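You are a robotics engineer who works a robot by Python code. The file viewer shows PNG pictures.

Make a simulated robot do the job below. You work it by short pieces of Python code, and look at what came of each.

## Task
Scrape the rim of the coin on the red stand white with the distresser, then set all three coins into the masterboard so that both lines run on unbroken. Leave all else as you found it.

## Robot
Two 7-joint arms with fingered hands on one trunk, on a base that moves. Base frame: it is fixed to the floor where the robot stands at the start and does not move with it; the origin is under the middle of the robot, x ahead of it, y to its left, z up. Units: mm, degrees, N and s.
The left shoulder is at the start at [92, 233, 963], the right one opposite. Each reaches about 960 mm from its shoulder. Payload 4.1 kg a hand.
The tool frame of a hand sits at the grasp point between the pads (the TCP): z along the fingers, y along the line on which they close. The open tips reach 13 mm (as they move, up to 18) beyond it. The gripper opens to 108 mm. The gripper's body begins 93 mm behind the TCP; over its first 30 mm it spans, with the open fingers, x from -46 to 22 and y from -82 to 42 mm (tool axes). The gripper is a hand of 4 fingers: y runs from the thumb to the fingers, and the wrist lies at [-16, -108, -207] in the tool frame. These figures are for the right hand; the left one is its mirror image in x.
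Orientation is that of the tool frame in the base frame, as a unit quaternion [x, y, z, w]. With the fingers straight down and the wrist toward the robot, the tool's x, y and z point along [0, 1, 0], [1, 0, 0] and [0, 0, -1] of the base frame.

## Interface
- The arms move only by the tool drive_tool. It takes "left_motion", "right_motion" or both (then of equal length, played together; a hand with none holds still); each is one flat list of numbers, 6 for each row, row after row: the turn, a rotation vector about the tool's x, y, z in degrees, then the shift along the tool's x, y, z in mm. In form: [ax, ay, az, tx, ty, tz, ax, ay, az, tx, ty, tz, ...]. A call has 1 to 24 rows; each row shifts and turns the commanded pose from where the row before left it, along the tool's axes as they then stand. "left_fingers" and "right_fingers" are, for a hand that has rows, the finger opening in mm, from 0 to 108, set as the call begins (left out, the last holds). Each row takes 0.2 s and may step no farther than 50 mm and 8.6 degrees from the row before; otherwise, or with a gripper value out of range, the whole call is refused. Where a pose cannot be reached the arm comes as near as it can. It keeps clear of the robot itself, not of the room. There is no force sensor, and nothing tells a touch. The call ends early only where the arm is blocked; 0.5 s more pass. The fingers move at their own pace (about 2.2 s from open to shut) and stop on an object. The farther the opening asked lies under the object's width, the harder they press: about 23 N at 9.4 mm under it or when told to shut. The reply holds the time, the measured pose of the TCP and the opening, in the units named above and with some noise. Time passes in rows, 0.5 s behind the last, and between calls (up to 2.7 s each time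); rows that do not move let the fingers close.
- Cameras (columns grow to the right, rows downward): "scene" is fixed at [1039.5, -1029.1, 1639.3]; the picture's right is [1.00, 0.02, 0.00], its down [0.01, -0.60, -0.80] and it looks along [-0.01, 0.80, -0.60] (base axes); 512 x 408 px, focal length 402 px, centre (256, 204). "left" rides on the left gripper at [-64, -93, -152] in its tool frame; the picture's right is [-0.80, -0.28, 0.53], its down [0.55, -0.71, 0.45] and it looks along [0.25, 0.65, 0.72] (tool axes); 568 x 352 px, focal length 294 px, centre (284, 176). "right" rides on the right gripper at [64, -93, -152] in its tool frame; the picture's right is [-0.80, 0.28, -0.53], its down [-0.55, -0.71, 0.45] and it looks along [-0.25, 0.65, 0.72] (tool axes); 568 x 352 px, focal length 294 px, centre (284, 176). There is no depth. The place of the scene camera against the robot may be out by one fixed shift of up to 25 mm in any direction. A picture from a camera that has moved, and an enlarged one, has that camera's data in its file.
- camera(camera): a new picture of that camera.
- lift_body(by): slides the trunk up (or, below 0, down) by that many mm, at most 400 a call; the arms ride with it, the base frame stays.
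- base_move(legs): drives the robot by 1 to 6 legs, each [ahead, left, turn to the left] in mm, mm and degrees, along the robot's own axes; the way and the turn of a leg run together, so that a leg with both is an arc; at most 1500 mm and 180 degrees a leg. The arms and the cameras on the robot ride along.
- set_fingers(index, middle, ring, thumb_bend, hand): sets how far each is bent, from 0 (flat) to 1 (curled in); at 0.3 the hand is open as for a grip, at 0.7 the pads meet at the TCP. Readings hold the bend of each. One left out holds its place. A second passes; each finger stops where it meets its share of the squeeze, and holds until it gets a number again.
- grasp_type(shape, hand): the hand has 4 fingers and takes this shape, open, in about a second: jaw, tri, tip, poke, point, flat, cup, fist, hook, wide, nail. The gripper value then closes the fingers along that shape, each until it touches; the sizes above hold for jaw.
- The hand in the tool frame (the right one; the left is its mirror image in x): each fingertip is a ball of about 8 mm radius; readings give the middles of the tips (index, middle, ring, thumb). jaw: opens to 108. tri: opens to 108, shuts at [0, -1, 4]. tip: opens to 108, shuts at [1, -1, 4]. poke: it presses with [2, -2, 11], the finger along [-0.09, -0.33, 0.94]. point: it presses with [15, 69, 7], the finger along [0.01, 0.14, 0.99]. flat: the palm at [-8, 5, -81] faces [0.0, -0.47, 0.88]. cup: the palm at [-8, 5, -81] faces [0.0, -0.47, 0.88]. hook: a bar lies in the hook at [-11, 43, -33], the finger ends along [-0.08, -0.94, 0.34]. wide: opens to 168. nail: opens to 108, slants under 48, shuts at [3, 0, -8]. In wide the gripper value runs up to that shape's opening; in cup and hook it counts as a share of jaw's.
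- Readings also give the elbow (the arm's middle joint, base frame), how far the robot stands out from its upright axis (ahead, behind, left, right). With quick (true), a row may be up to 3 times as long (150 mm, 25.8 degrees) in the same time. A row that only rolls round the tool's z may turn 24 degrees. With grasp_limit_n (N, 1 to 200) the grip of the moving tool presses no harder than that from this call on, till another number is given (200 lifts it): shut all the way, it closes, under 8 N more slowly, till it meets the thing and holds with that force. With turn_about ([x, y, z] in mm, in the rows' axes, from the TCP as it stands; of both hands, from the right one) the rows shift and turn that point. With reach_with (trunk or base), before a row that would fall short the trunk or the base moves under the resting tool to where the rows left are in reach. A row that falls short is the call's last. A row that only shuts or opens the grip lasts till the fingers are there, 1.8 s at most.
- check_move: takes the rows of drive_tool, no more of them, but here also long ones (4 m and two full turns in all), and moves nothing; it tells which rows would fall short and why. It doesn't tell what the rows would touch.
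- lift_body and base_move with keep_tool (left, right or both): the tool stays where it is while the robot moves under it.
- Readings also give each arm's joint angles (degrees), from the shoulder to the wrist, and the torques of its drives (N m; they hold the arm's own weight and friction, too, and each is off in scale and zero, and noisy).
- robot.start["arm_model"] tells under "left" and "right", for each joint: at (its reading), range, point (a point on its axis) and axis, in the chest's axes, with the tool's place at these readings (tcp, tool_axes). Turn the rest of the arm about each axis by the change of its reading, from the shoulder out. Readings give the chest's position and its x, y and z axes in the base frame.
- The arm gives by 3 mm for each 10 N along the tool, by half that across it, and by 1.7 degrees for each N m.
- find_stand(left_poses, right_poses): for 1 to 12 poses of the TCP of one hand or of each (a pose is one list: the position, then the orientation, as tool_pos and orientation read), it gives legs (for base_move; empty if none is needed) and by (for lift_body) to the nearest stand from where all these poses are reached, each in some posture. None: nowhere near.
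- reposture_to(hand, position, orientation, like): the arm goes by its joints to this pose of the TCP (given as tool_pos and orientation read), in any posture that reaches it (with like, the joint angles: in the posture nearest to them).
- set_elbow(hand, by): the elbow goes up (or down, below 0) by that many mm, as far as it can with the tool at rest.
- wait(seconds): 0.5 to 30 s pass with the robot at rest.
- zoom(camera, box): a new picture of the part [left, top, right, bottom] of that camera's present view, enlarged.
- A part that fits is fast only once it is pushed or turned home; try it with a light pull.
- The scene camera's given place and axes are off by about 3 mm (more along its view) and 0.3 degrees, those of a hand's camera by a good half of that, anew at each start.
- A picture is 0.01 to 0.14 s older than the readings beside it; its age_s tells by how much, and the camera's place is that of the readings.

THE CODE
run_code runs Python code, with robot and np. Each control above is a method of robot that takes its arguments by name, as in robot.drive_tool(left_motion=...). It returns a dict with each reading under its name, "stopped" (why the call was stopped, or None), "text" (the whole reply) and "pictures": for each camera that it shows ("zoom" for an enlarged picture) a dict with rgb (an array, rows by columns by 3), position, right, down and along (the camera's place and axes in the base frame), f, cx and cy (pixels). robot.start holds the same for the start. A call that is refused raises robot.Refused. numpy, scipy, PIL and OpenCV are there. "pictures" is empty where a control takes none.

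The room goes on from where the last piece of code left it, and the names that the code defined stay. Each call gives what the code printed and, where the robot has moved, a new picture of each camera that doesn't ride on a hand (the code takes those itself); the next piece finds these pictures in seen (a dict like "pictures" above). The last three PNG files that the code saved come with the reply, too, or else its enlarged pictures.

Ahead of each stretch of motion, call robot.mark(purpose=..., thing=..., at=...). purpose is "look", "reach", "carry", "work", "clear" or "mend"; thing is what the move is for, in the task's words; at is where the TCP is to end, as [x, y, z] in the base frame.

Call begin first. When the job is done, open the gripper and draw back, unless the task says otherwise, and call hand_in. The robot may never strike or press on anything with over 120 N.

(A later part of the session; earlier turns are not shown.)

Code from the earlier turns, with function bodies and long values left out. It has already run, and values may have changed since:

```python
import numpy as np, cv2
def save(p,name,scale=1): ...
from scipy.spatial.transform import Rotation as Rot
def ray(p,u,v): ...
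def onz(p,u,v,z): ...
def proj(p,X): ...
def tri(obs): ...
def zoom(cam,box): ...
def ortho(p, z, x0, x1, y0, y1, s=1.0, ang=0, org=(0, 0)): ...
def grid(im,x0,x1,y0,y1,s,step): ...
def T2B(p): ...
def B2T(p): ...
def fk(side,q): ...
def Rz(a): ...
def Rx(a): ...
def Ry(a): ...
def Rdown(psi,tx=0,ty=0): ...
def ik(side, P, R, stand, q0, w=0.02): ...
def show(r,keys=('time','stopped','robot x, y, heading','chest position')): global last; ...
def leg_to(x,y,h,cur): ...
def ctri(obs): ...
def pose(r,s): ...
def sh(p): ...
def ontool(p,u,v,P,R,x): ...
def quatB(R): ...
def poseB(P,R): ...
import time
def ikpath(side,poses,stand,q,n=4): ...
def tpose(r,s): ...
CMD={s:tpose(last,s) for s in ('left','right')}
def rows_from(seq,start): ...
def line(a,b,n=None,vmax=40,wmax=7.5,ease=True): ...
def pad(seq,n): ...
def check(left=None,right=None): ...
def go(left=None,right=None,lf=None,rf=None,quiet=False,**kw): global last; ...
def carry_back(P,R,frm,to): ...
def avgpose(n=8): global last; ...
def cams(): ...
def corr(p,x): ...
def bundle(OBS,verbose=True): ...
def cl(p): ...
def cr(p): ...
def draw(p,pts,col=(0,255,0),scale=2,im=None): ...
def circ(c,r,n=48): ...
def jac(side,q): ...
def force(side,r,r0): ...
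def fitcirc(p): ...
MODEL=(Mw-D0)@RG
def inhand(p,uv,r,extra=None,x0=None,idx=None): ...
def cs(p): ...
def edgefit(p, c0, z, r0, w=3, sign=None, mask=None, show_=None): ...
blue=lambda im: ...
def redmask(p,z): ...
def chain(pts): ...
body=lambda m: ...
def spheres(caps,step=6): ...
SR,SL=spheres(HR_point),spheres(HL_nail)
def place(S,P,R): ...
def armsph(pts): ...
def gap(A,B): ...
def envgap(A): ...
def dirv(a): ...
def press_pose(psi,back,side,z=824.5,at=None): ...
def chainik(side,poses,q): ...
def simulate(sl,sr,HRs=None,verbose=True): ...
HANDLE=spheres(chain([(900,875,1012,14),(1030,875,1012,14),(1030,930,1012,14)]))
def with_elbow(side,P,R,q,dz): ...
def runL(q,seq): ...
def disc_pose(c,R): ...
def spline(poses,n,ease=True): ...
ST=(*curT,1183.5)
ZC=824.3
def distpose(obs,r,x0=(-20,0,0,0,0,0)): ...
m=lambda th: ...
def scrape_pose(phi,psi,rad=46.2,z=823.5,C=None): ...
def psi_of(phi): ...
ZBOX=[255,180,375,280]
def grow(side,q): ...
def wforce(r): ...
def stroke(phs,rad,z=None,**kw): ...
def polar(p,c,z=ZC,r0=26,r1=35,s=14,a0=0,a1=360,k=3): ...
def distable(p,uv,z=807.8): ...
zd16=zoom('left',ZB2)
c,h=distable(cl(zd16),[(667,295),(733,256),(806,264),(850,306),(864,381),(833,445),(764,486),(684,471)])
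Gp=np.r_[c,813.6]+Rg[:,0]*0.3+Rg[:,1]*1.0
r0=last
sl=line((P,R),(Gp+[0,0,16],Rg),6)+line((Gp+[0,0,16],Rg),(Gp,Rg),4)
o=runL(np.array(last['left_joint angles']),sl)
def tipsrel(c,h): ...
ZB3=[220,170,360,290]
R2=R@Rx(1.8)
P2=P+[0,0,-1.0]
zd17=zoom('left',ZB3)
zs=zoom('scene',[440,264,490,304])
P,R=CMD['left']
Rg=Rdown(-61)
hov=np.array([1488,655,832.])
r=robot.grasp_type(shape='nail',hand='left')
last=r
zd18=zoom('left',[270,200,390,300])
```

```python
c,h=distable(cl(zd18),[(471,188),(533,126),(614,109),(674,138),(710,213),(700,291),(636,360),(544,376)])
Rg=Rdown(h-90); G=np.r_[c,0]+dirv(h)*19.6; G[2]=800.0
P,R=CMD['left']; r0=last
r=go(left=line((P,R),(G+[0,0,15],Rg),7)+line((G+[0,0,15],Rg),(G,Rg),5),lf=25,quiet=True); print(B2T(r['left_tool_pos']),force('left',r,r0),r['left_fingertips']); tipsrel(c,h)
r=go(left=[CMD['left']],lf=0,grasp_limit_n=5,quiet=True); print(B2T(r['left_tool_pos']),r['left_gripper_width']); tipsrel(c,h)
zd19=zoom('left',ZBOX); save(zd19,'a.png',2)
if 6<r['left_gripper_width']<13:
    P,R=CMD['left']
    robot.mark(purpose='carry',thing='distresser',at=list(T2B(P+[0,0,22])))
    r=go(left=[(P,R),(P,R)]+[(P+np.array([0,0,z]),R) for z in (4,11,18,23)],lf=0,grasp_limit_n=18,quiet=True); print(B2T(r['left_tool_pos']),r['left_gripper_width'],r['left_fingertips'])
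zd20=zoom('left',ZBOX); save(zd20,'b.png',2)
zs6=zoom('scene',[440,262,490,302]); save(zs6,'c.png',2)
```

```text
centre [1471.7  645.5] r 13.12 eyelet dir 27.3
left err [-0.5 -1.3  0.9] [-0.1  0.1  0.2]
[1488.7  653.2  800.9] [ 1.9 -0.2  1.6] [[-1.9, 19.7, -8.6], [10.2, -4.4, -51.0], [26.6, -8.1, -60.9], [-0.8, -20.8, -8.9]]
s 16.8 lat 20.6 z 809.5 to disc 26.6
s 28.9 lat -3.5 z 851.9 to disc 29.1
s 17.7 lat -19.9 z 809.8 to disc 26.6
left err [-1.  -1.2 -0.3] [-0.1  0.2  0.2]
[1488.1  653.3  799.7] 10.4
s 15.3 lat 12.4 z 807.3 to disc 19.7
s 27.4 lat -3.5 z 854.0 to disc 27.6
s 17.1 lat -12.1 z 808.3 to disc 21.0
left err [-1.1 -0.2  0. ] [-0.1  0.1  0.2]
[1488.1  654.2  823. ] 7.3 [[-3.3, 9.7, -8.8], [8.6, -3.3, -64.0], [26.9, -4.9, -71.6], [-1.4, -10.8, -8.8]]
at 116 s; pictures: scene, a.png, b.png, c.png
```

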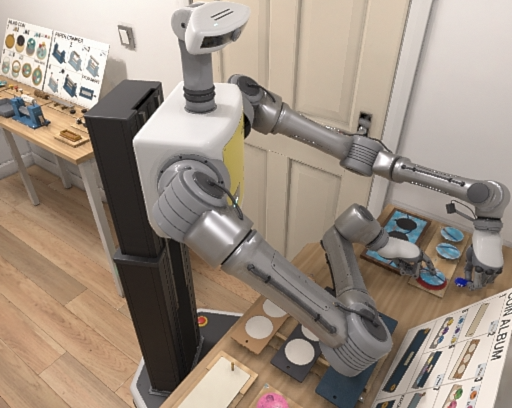

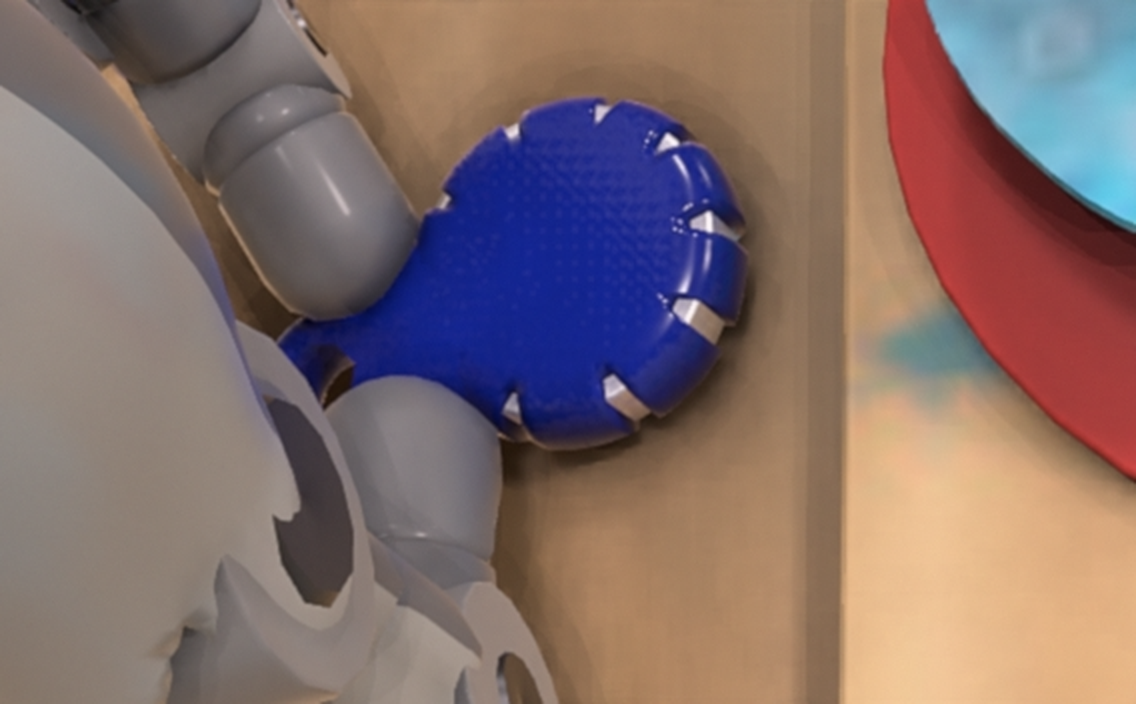

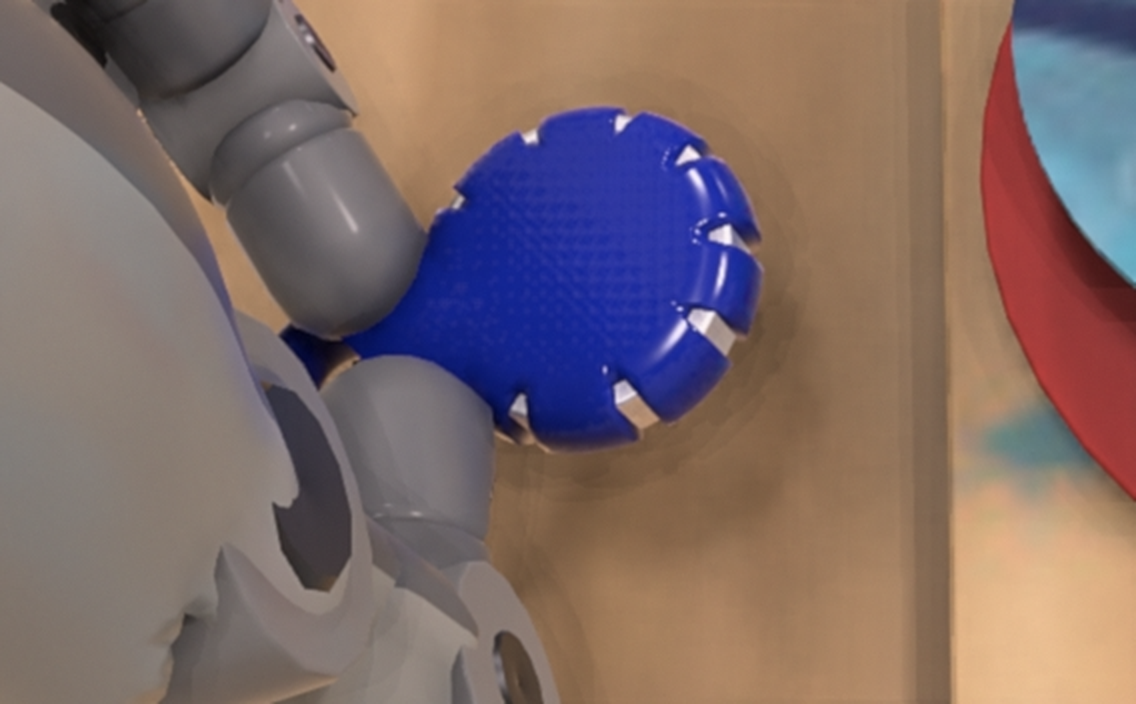

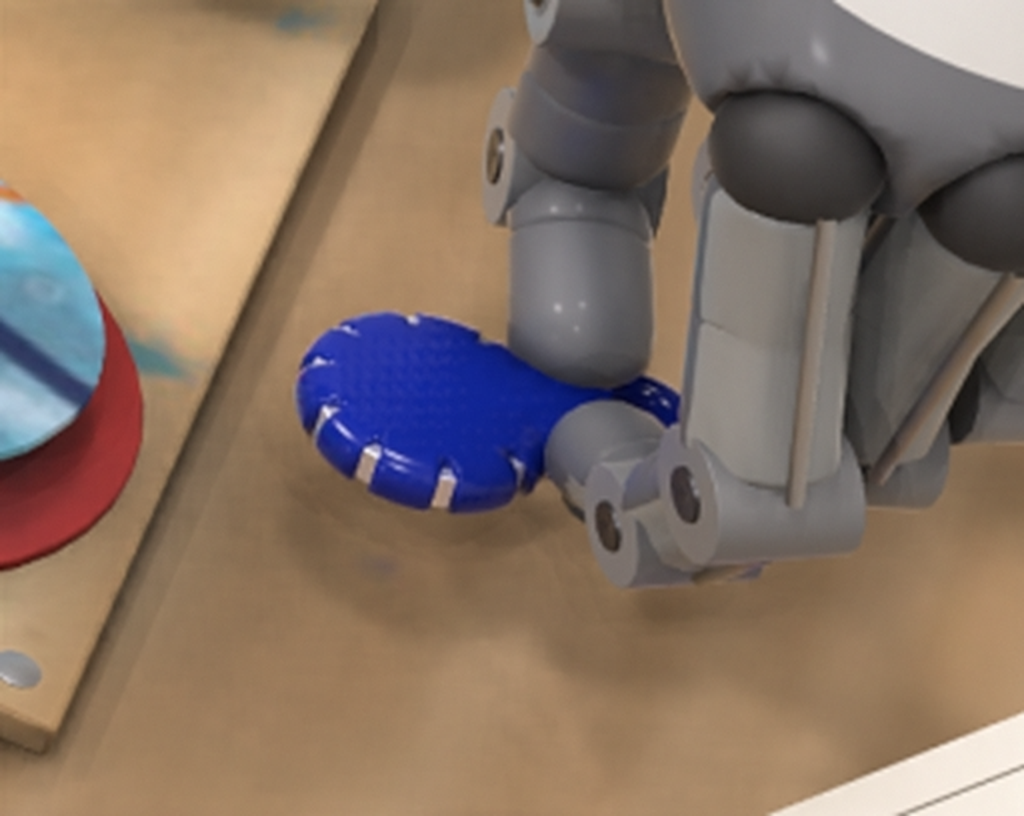

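```python
x=distpose([(cl(zd20),range(8),[(458,202),(529,137),(623,122),(687,154),(721,234),(701,318),(624,389),(519,404)]),(cs(zs6),[0,1,2,3,4,5,6],[(517,467),(446,476),(373,451),(328,412),(319,363),(350,328),(413,319)])],last)
DISC=np.array([-19.3,0.3,-0.5]); C3=np.array([1403.2,628.0,ZC])
LEAN=8
def scrape_pose(phi,psi,rad=46.2,z=823.5,C=None):
    C=C3 if C is None else C
    R=Rdown(psi)@Ry(-LEAN); c=C+rad*dirv(phi); c[2]=z
    return c-R@DISC,R
def psi_of(phi): return phi*0.7-80
a0=scrape_pose(48,psi_of(48),48,823.5)
robot.mark(purpose='work',thing='rim of the coin on the red stand',at=list(T2B(a0[0])))
sl=spline([CMD['left'],scrape_pose(40,-52,60,825),a0],7); o=runL(np.array(last['left_joint angles']),sl); print(o[:,3],o[:,7],o[:,-2],o[:,-1])
r=go(left=sl)
zd21=zoom('left',ZBOX); save(zd21,'a.png',2)
zr17=zoom('right',[245,95,335,165]); save(zr17,'b.png',2)
zs7=zoom('scene',[420,256,470,296]); save(zs7,'c.png',2)
```

```text
in hand [-18.9  -0.4  -2.8   2.1   4.1   4.4] res 3.8 centre [1471.1  645.8  825.8]
[58 58 59 60 63 68 71] [0 0 0 0 0 0 0] [91 82 73 67 65 67 70] [78 72 64 56 45 32 25]
{'time': 118.1, 'stopped': None}
left T [1448.1  677.   820.6] psi -46.3 z [ -9.7  -9.9 -99. ] w 7.3 q [ 54.  24. -39.  73.  77. -73. -30.] elbow [1059.  786. 1008.]
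right T [1350.2  589.5  810.8] psi 27.9 z [ 29.6   0.8 -95.5] w 103.6 q [ 54.  24. -85. 110.   2. -99.  94.] elbow [1337.  212.  982.]
left err [-0.8 -0.   0.3] [-0.2 -0.2  0.1]
at 119 s; pictures: scene, a.png, b.png, c.png
```

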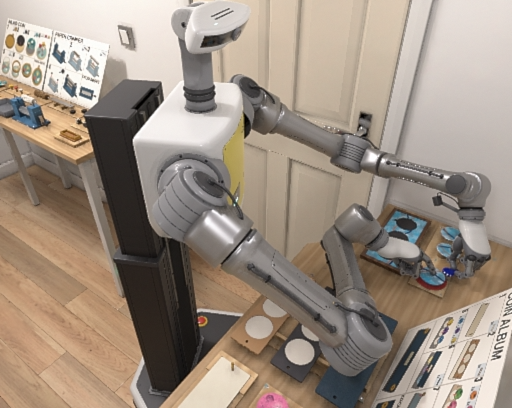

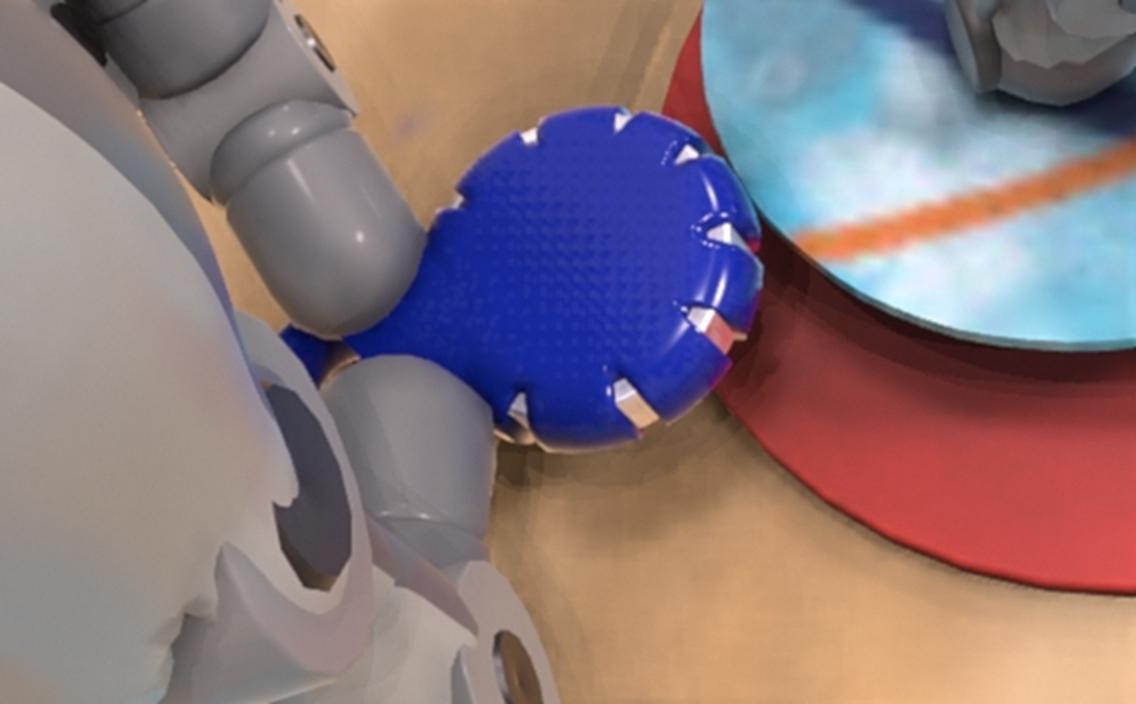

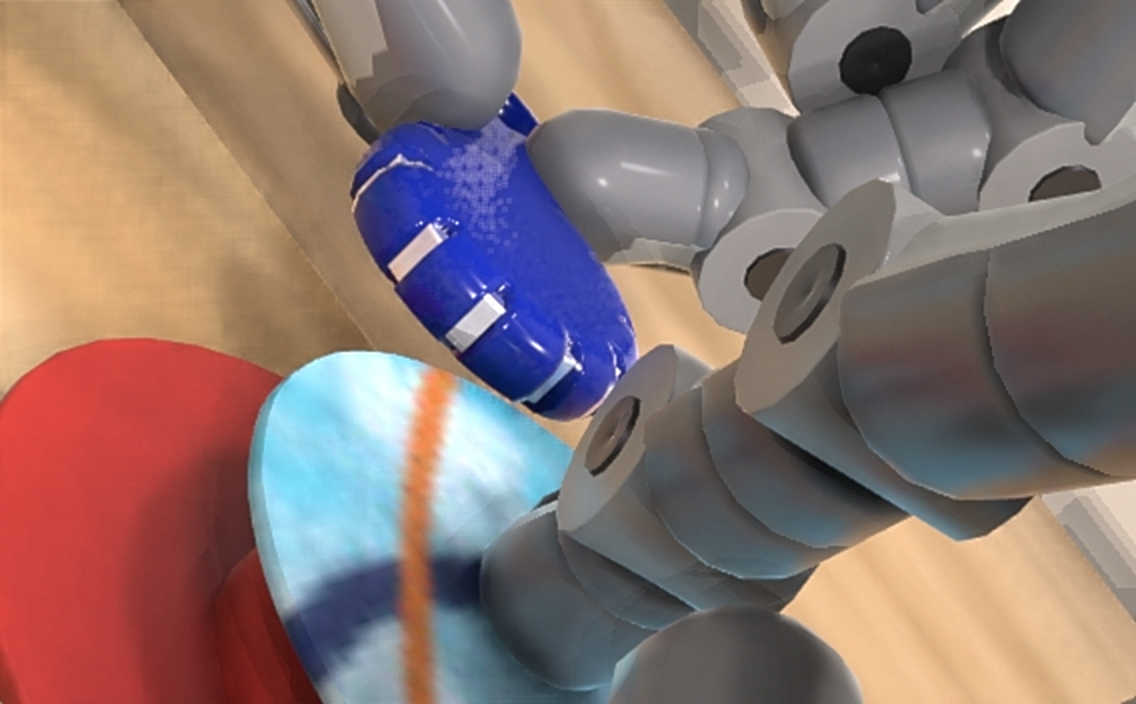

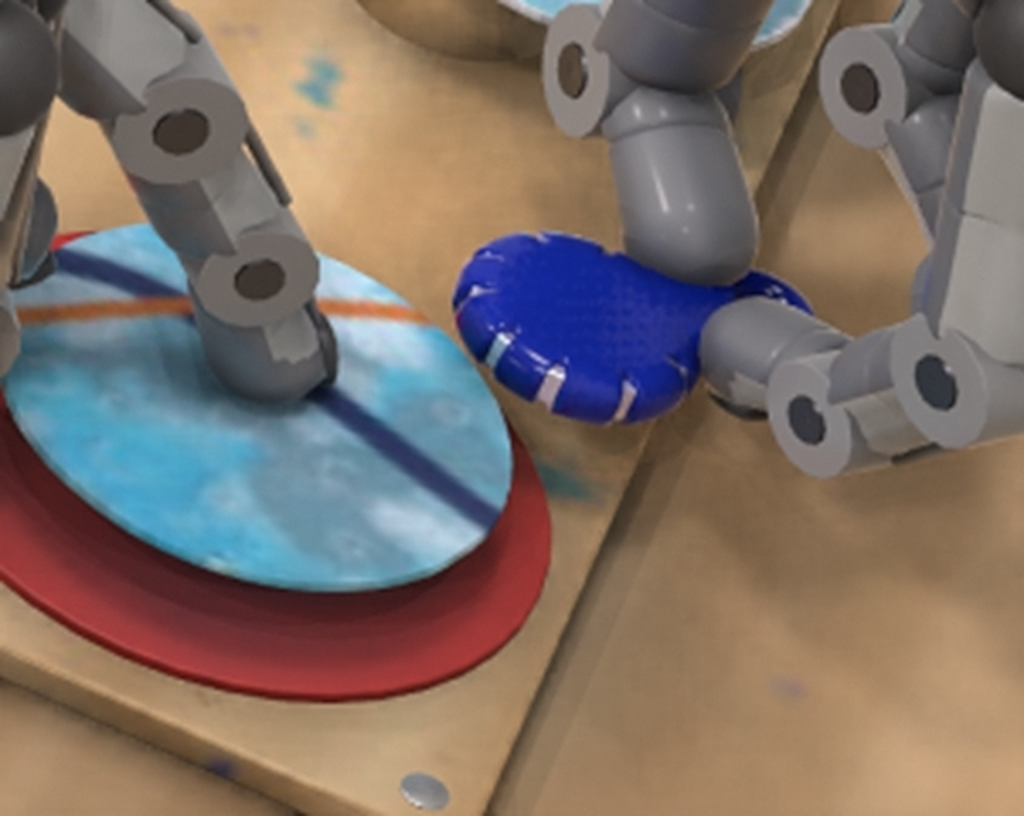

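```python
def t2(pl,a,pr,b): return B2T(tri([(cl(pl),a[0]/2,a[1]/2),(cr(pr),b[0]/2,b[1]/2)])[0])
print('b3',t2(zd21,(686,153),zr17,(571,361)),'b4',t2(zd21,(721,233),zr17,(493,302)),'orange',t2(zd21,(803,245),zr17,(440,372)))
x=distpose([(cl(zd21),range(8),[(458,202),(529,137),(623,122),(686,153),(721,233),(701,318),(624,389),(519,404)]),(cr(zr17),[3,4,5],[(571,361),(493,302),(434,233)])],last)
zl17=zoom('left',[300,130,480,300]); print(edgefit(cl(zl17),C3,ZC,31.7,3,blue,lambda th:(th>160)&(th<215)|(th>270)|(th<20)))
```

```text
b3 [1428.   652.3  831. ] b4 [1422.4  659.   831.1] orange [1417.6  656.5  825.7]
in hand [-19.7  -0.1  -3.1   3.4   2.8   3.7] res 6.7 centre [1434.3  663.9  826.4]
(array([1403.2,  628.9,   31.8]), np.float64(0.057050670427527095), np.int64(54))
at 122 s; pictures: 214_zoom.png
```

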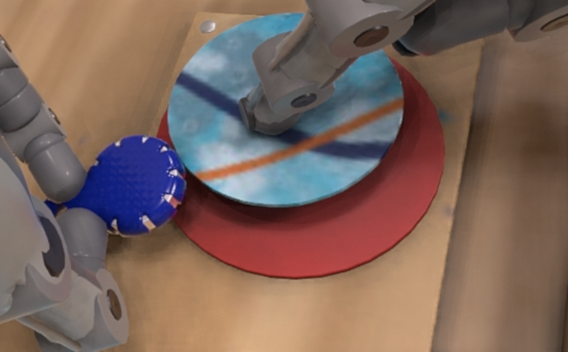

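```python
C3=np.array([1403.2,628.9,ZC]); ZS=821.2
r=stroke([48,50,55,60,63],[47.5,45.5,44,43.5,43.5])
for k in range(2):
    r=stroke([58,50,42,38],43.2)
    r=stroke([42,50,58,62],43.2)
zd21=zoom('left',ZBOX); save(zd21,'a.png',2)
zr17=zoom('right',[235,90,325,160]); save(zr17,'b.png',2)
zs7=zoom('scene',[420,256,470,296]); save(zs7,'c.png',2)
```

```text
left err [ 0.5 -0.9  1. ] [ 0.   0.2 -0.1]
phi 63 Fn -1.3 Ft 0.0 [-0.25, 0.07, -0.24] 4.1 [-10.5, 8.4, -7.6] [-2.4, -10.2, -9.5]
left err [-0.4  0.   0.7] [-0.1 -0.  -0. ]
phi 38 Fn -0.7 Ft -0.2 [-0.15, 0.07, -0.09] 5.0 [-2.4, 9.5, -8.5] [-2.9, -11.1, -9.6]
left err [-1.6  0.1  0.5] [-0.1  0.1  0. ]
phi 62 Fn -0.5 Ft -1.0 [-0.11, -0.15, -0.28] 1.5 [-2.6, 8.1, -8.0] [-2.0, -9.9, -8.1]
left err [-0.6 -0.6 -0.4] [-0.1 -0.2 -0.1]
phi 38 Fn -1.2 Ft -0.4 [-0.26, 0.11, -0.16] 0.0 [-3.1, 5.5, -8.9] [-1.9, -11.0, -7.9]
left err [-0.5  0.5  0.2] [0.  0.1 0. ]
phi 62 Fn 0.7 Ft 0.2 [0.18, 0.03, -0.11] 0.0 [-4.3, 5.2, -7.5] [-1.7, -9.5, -7.6]
at 132 s; pictures: scene, a.png, b.png, c.png
```

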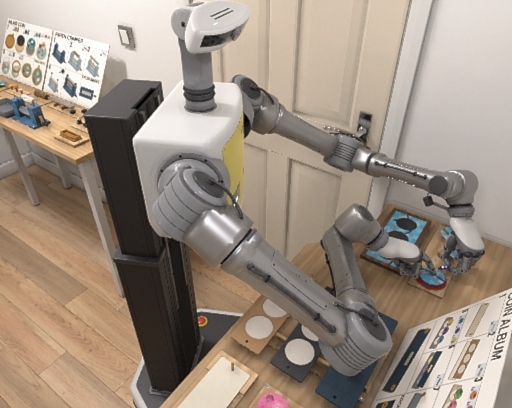

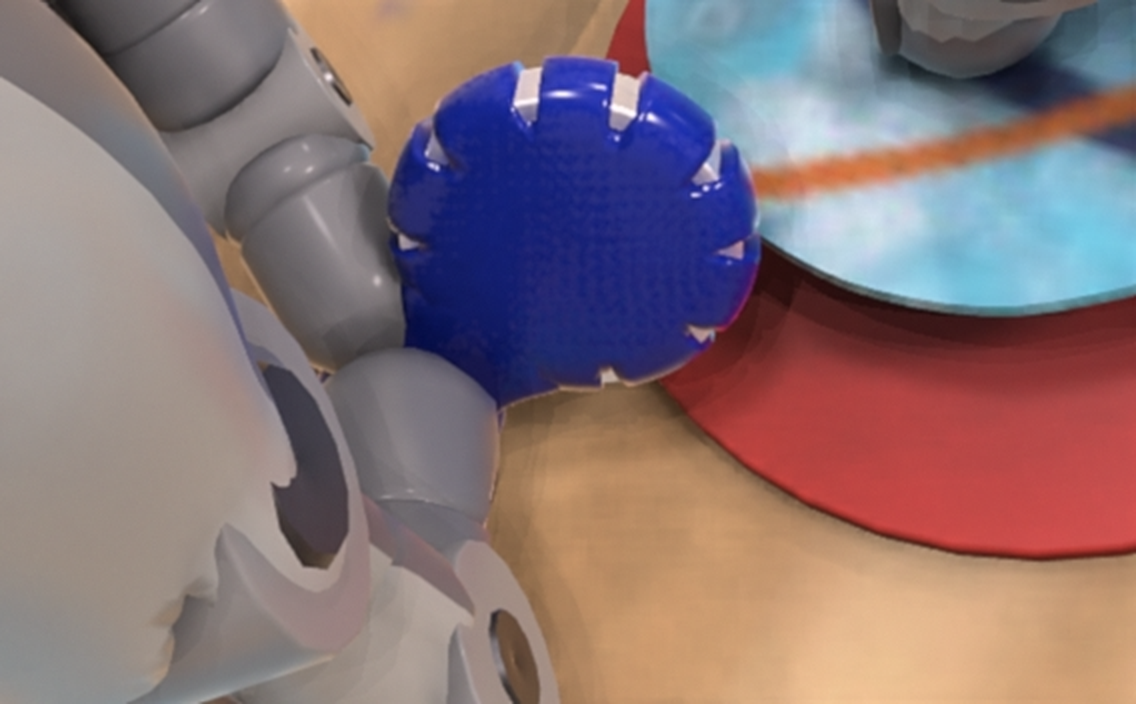

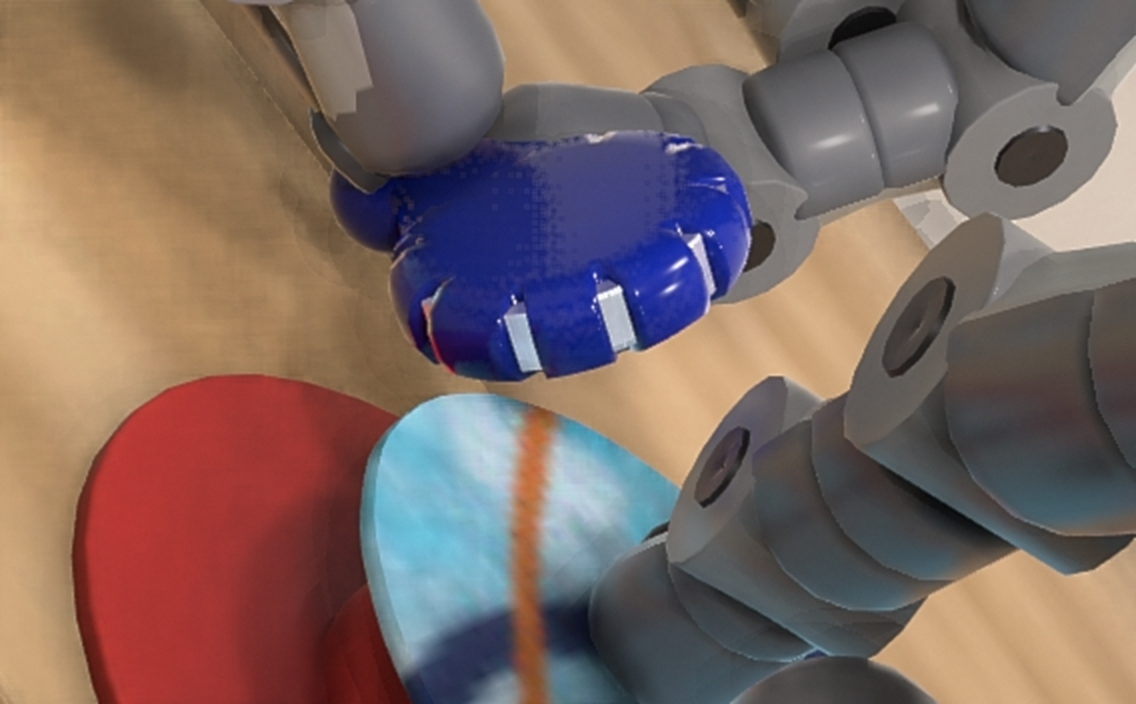

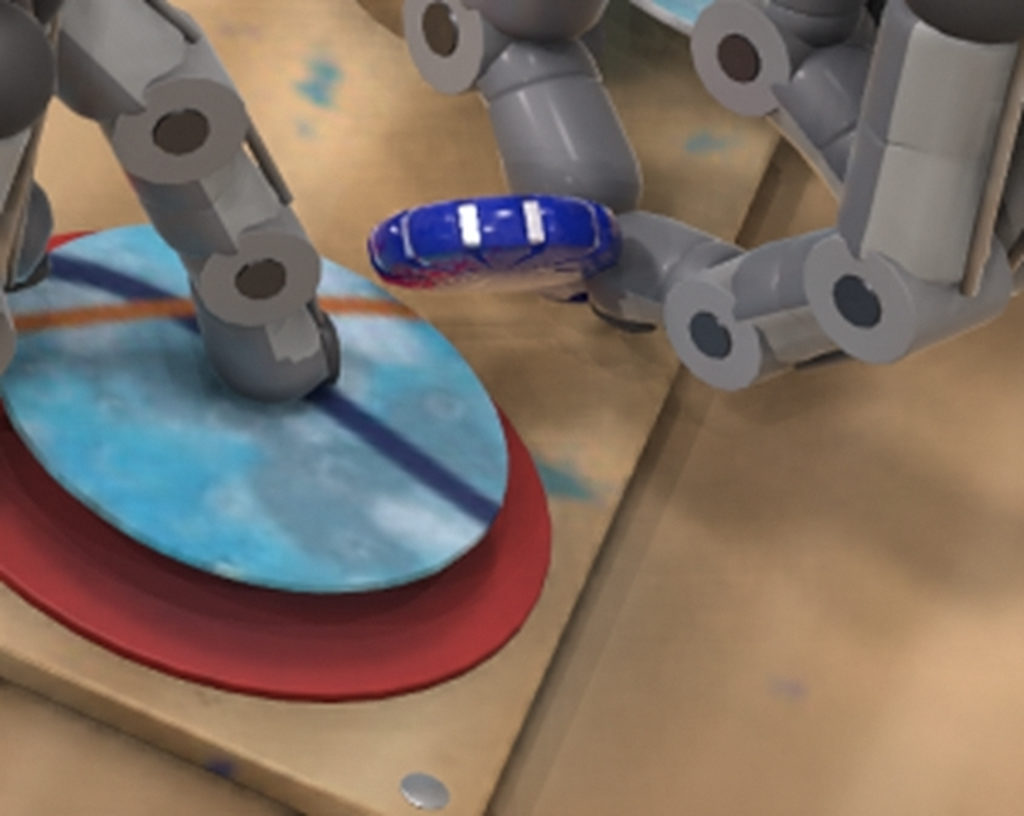

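```python
x=distpose([(cl(zd21),range(8),[(408,242),(436,151),(527,112),(622,122),(706,172),(733,250),(702,332),(609,376)]),(cr(zr17),range(8),[(597,138),(680,148),(720,183),(694,238),(609,286),(516,308),(432,300),(410,238)])],last,(-20,0,-12,-50,-20,0))
Rd=Rot.from_rotvec(np.radians(x[3:6])).as_matrix(); print('axes in tool (ring dir, side, down normal)\n',np.round(Rd,2).tolist())
P,R=tpose(last,'left'); print('world axes',np.round(R@Rd,2).tolist())
for i in (0,3): print('tip in distresser axes',Rd.T@(np.array(last['left_fingertips'][i])-x[:3]))
print('MODEL',MODEL)
za=zoom('right',[245,95,290,130]); save(za,'a.png',2)
zb=zoom('scene',[435,260,460,280]); save(zb,'b.png',2)
```

```text
in hand [-23.1  -0.9 -12.1 -51.6 -18.3 -11.3] res 11.2 centre [1420.7  666.5  833.4]
axes in tool (ring dir, side, down normal)
 [[0.94, 0.3, -0.19], [-0.03, 0.61, 0.79], [0.35, -0.74, 0.58]]
world axes [[0.49, 0.73, 0.48], [0.73, -0.04, -0.69], [-0.48, 0.69, -0.55]]
tip in distresser axes [19.   6.   3.9]
tip in distresser axes [21.9 -2.1 -8.3]
MODEL [[  8.2  10.6  -3.3]
 [ -0.1  13.4  -3.3]
 [ -8.2  10.3  -3.3]
 [-12.5   4.3  -3.3]
 [-12.7  -4.   -3.3]
 [ -8.8 -10.3  -3.3]
 [ -0.6 -13.3  -3.3]
 [  8.4 -10.1  -3.3]]
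at 132 s; pictures: a.png, b.png
```

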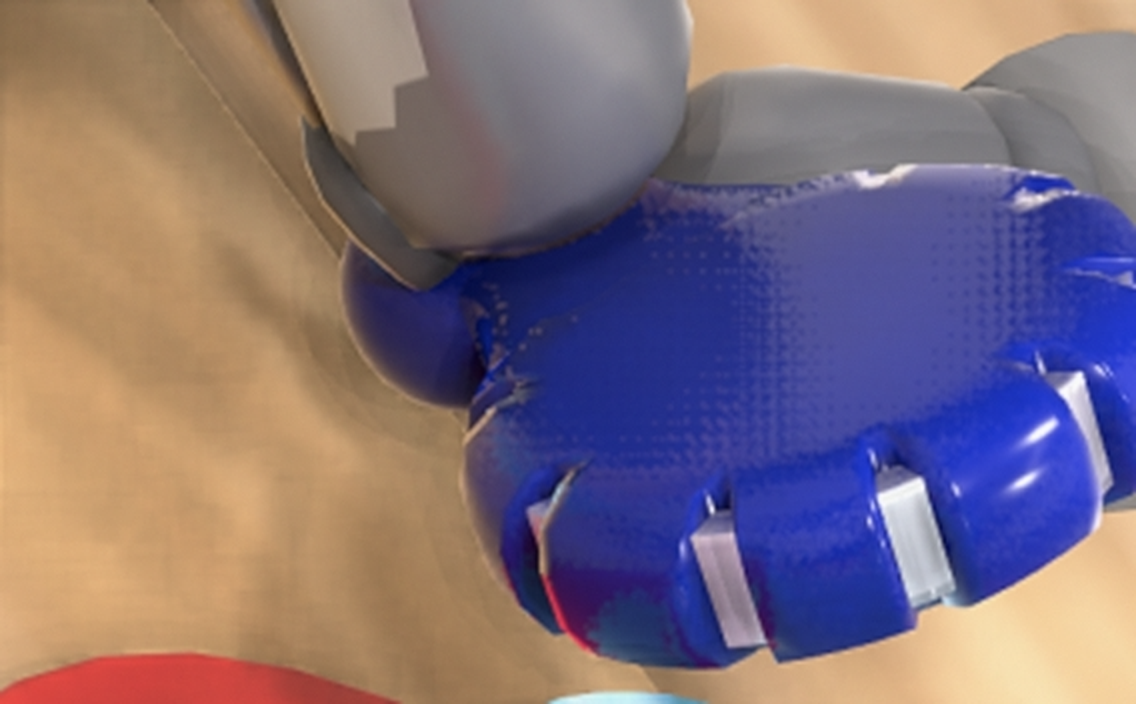

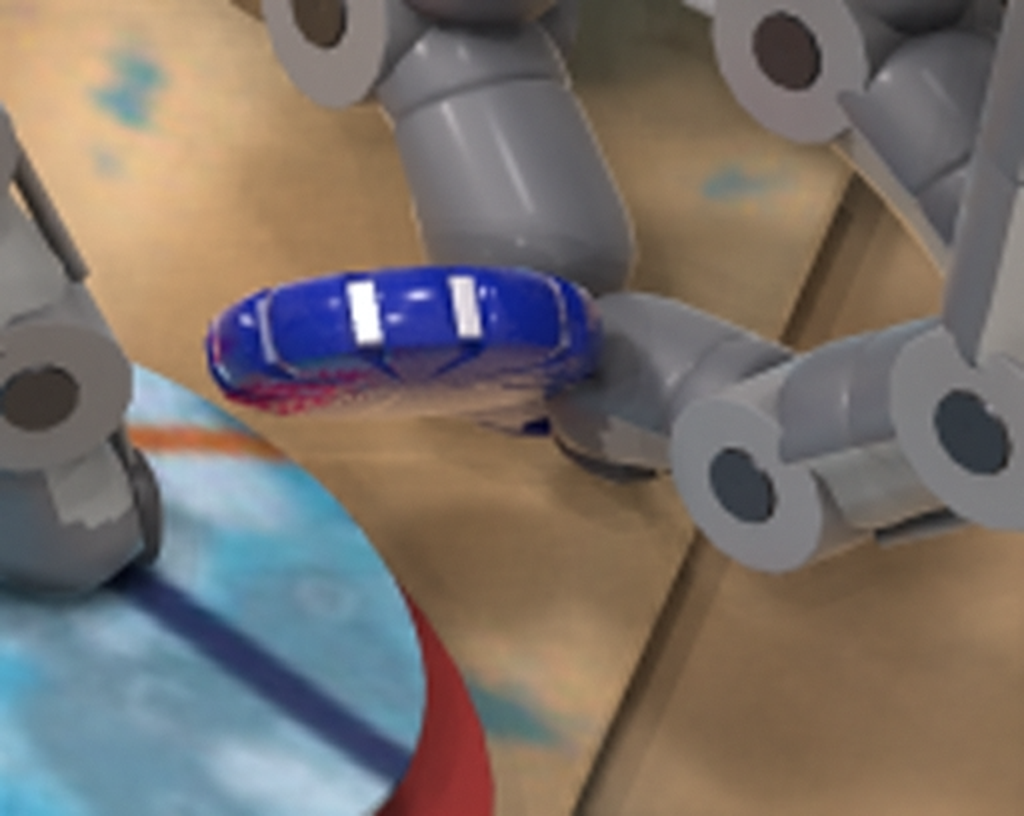

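```python
x=distpose([(cl(zd21),range(8),[(408,242),(436,151),(527,112),(622,122),(706,172),(733,250),(702,332),(609,376)]),(cr(zr17),[0,3,4,5],[(597,138),(694,238),(609,286),(516,308)])],last,x)
DC=x[:3].copy(); Rd=Rot.from_rotvec(np.radians(x[3:6])).as_matrix()
HR_tip=chain([(12,33,-88,11),(8,46,-42,10.5),(4,37,-17,9.5),(1,26,4,8.5)])+chain([(-10,35,-86,11),(-10,33,-36,10.5),(-10,4,-36,10)])+chain([(-32,30,-88,11),(-28,26,-40,10.5),(-27,-3,-44,10)])+chain([(10,-30,-103,15),(10,-42,-52,14),(4,-38,-17,11),(0,-26,3,9)])+body(1)
SRt=spheres(HR_tip)
PIN=np.array([1,-0.5,3.5])
def handover(c,Rw,gam,back=0):
    RL_=Rw@Rd.T; PL_=np.array(c,float)-RL_@DC
    a,b,n=Rw.T; g=np.radians(gam); zR=np.cos(g)*a+np.sin(g)*b; RR_=np.array([np.cross(n,zR),n,zR]).T
    return (PL_,RL_),(np.array(c,float)-RR_@PIN-zR*back,RR_)
P,R=tpose(last,'left'); Rw0=R@Rd
qL0=np.array(last['left_joint angles']); qR0=np.array(last['right_joint angles'])
def floorgap(A):
    g=A[:,2]-A[:,3]-np.where((A[:,1]<520),842,826); g[(A[:,0]+A[:,3]<1040)]=200; return g.min()
rng=np.random.default_rng(0); res=[]; t=time.time()
for gam in (55,70,85):
    l,rr=handover([1380,600,900],Rw0,gam); A=place(SL,*l); B=place(SRt,*rr); print(gam,'hand gap',gap(A,B).round(1))
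for i in range(160):
    Rw=Rot.from_rotvec(rng.normal(size=3)*np.radians(25)+np.radians([-20,15,30])).as_matrix()@Rw0
    c=np.array([rng.uniform(1340,1420),rng.uniform(560,660),rng.uniform(870,930)])
    l,rr=handover(c,Rw,72)
    qa,ea,pa=ik('left',*l,ST,qL0); qb,eb,pb=ik('right',*rr,ST,qR0)
    if ea>1 or eb>1: continue
    A=np.vstack([place(SL,*l),armsph(pa)]); B=np.vstack([place(SRt,*rr),armsph(pb)])
    m=min(*envgap(A),*envgap(B),floorgap(A),floorgap(B),gap(A,HANDLE),gap(armsph(pa),B),gap(armsph(pb),A))
    dl=np.degrees(Rot.from_matrix(l[1]@R.T).magnitude()); dr=np.degrees(Rot.from_matrix(rr[1]@CMD['right'][1].T).magnitude())
    res.append((dl+dr+3*max(0,45-m),m,dl,dr,c,Rw,qa,qb,pa[3],pb[3]))
res.sort(key=lambda z:z[0]); print(len(res),time.time()-t)
for z in res[:8]: print(np.round(z[:4]),z[4].round(),np.degrees(Rot.from_matrix(z[5]@Rw0.T).as_rotvec()).round(),z[6].round(),z[7].round(),z[8].round(),z[9].round())
```

```text
in hand [-22.7  -1.  -11.3 -53.7 -19.9 -11.3] res 16.3 centre [1420.8  666.8  832.6]
55 hand gap -8.7
70 hand gap -8.9
85 hand gap -9.0
78 13.182790279388428
[302.  -2.  70.  91.] [1353.  589.  911.] [-59.   3.  37.] [ 17.  18. -17. 110.  70. -53.  26.] [ 35.  26. -79. 108. -48. -87. 172.] [879. 713. 841.] [1277.  134.  900.]
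[324.  -5.  68. 107.] [1411.  623.  891.] [-48.  44.  20.] [ 53.  19. -25.  53. 103. -88.  10.] [  40.    3.  -60.   91.  -25. -113.  168.] [1070.  764.  992.] [1225.  286.  896.]
[336. -13.  75.  87.] [1356.  603.  901.] [-63.  11.  39.] [ 19.  21. -18. 105.  79. -53.  29.] [ 34.  22. -75. 109. -41. -89. 163.] [883. 740. 855.] [1262.  154.  888.]
[347.  -3.  78. 124.] [1370.  654.  891.] [-31.  68.  22.] [  64.   15.  -28.   31.   96. -110.   13.] [  35.  -23.  -31.   81.  -35. -115.  159.] [1123.  740. 1053.] [1106.  387.  906.]
[348. -17.  62. 101.] [1405.  616.  887.] [-56.  21.  16.] [ 42.  20. -20.  68. 104. -74.  -3.] [  37.    8.  -71.   87.  -43. -105.  172.] [1016.  766.  939.] [1233.  245.  884.]
[352. -15.  75.  96.] [1398.  653.  928.] [-52.  31.  45.] [ 37.  30. -24.  92.  87. -66.  43.] [ 36.  10. -57. 105. -21. -93. 155.] [958. 815. 941.] [1241.  231.  886.]
[353. -19.  65.  97.] [1400.  587.  926.] [-54.   4.  37.] [ 26.  17. -19. 104.  67. -56.  29.] [ 30.  25. -67. 105. -50. -77. 172.] [934. 727. 866.] [1255.  123.  882.]
[357. -18.  92.  76.] [1373.  578.  917.] [-71.  29.  51.] [ 19.  15. -16. 107.  70. -60.  54.] [ 32.  21. -58. 121. -16. -96. 137.] [901. 702. 843.] [1256.  157.  883.]
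at 132 s; pictures: none, as the robot has not moved
```

```python
zs8=zoom('scene',[425,225,500,290]); save(zs8,'a.png',2)
zl18=zoom('left',[200,130,360,330]); save(zl18,'b.png',2)
zr18=zoom('right',[200,10,380,160]); save(zr18,'c.png',2)
P,R=tpose(last,'left')
def intool(obs): X,e=tri([(p,u/2,v/2) for p,u,v in obs]); return R.T@(B2T(X)-P),e
print('DIP cap',intool([(cl(zd21),325,76),(cs(zs7),710,335)]))
print('PIP cap',intool([(cr(zr17),1032,156),(cs(zs7),857,300)]))
print('thumb IP cap',intool([(cl(zd21),516,668),(cs(zs7),440,30)]))
print(last['left_fingertips'])
```

```text
DIP cap (array([ -8.3,  23.7, -14.9]), [np.float64(0.2), np.float64(0.2)])
PIP cap (array([-11.9,  40.6, -39. ]), [np.float64(0.5), np.float64(0.5)])
thumb IP cap (array([ -6.5, -33.4, -16.1]), [np.float64(0.0), np.float64(0.0)])
[[-4.3, 5.2, -7.5], [9.1, -1.7, -63.3], [27.3, -3.7, -70.9], [-1.7, -9.5, -7.6]]
at 132 s; pictures: a.png, b.png, c.png
```

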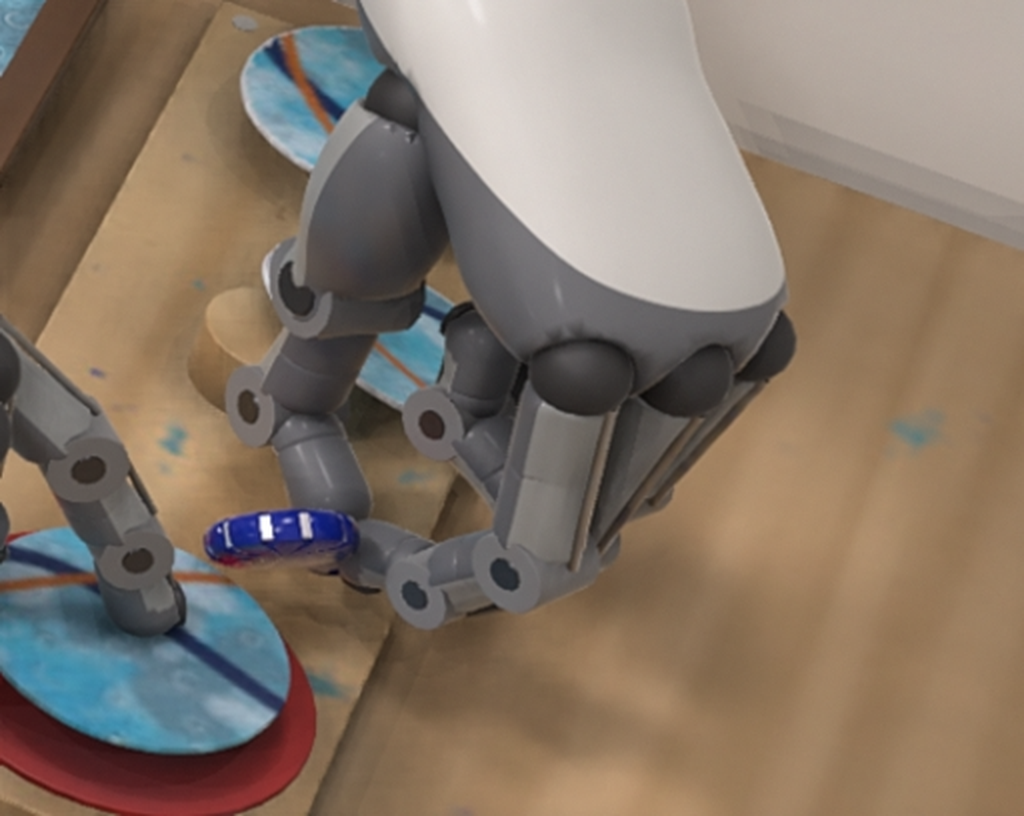

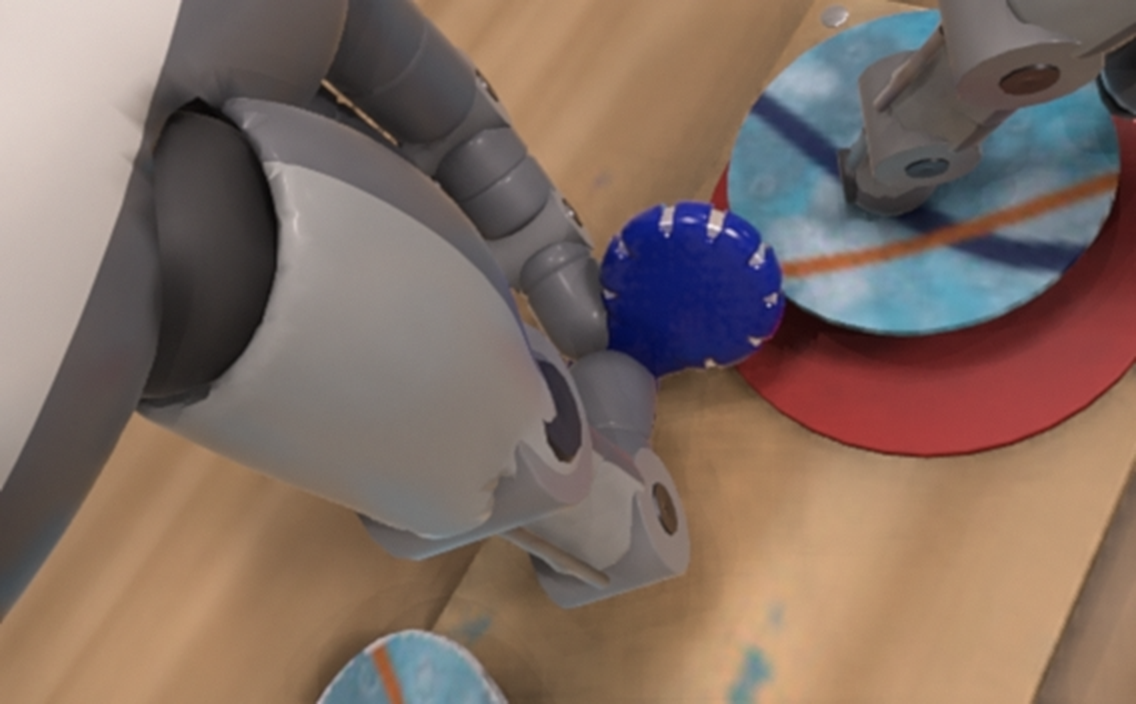

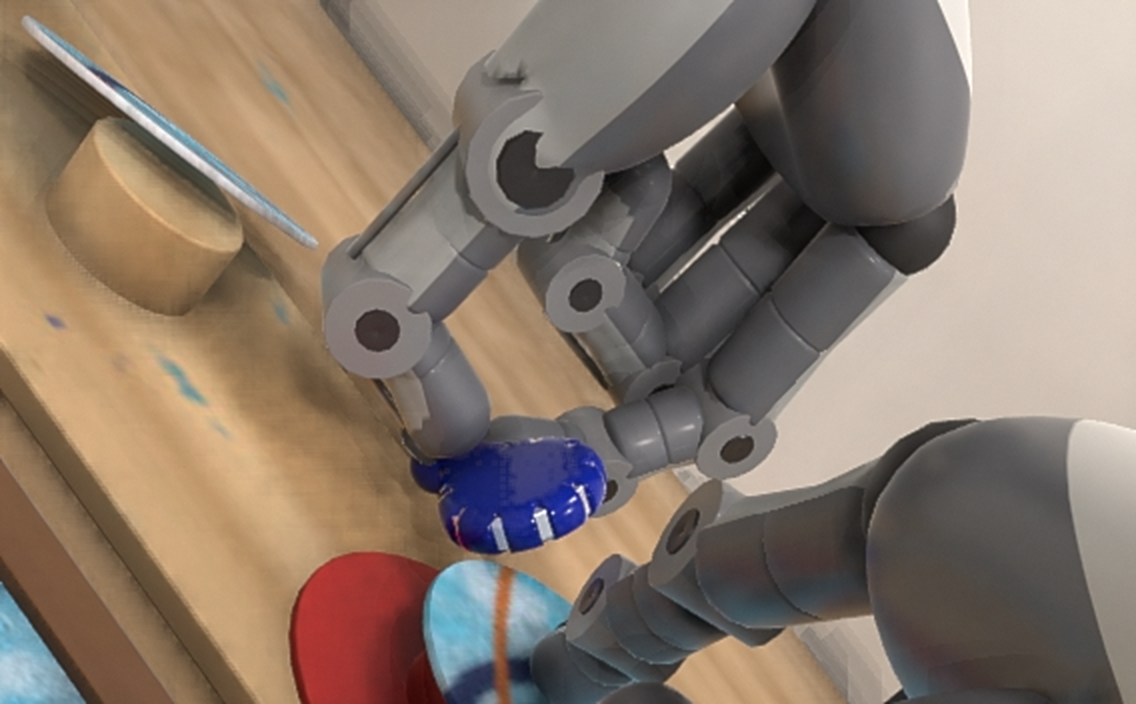

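```python
R7=robot.camera(camera='right')['pictures']['right']; L7=robot.camera(camera='left')['pictures']['left']
za=zoom('right',[150,0,280,90]); save(za,'a.png',2)
zb=zoom('scene',[430,222,480,272]); save(zb,'b.png',2)
save(L7,'c.png',2)
```

```text
at 132 s; pictures: a.png, b.png, c.png
```

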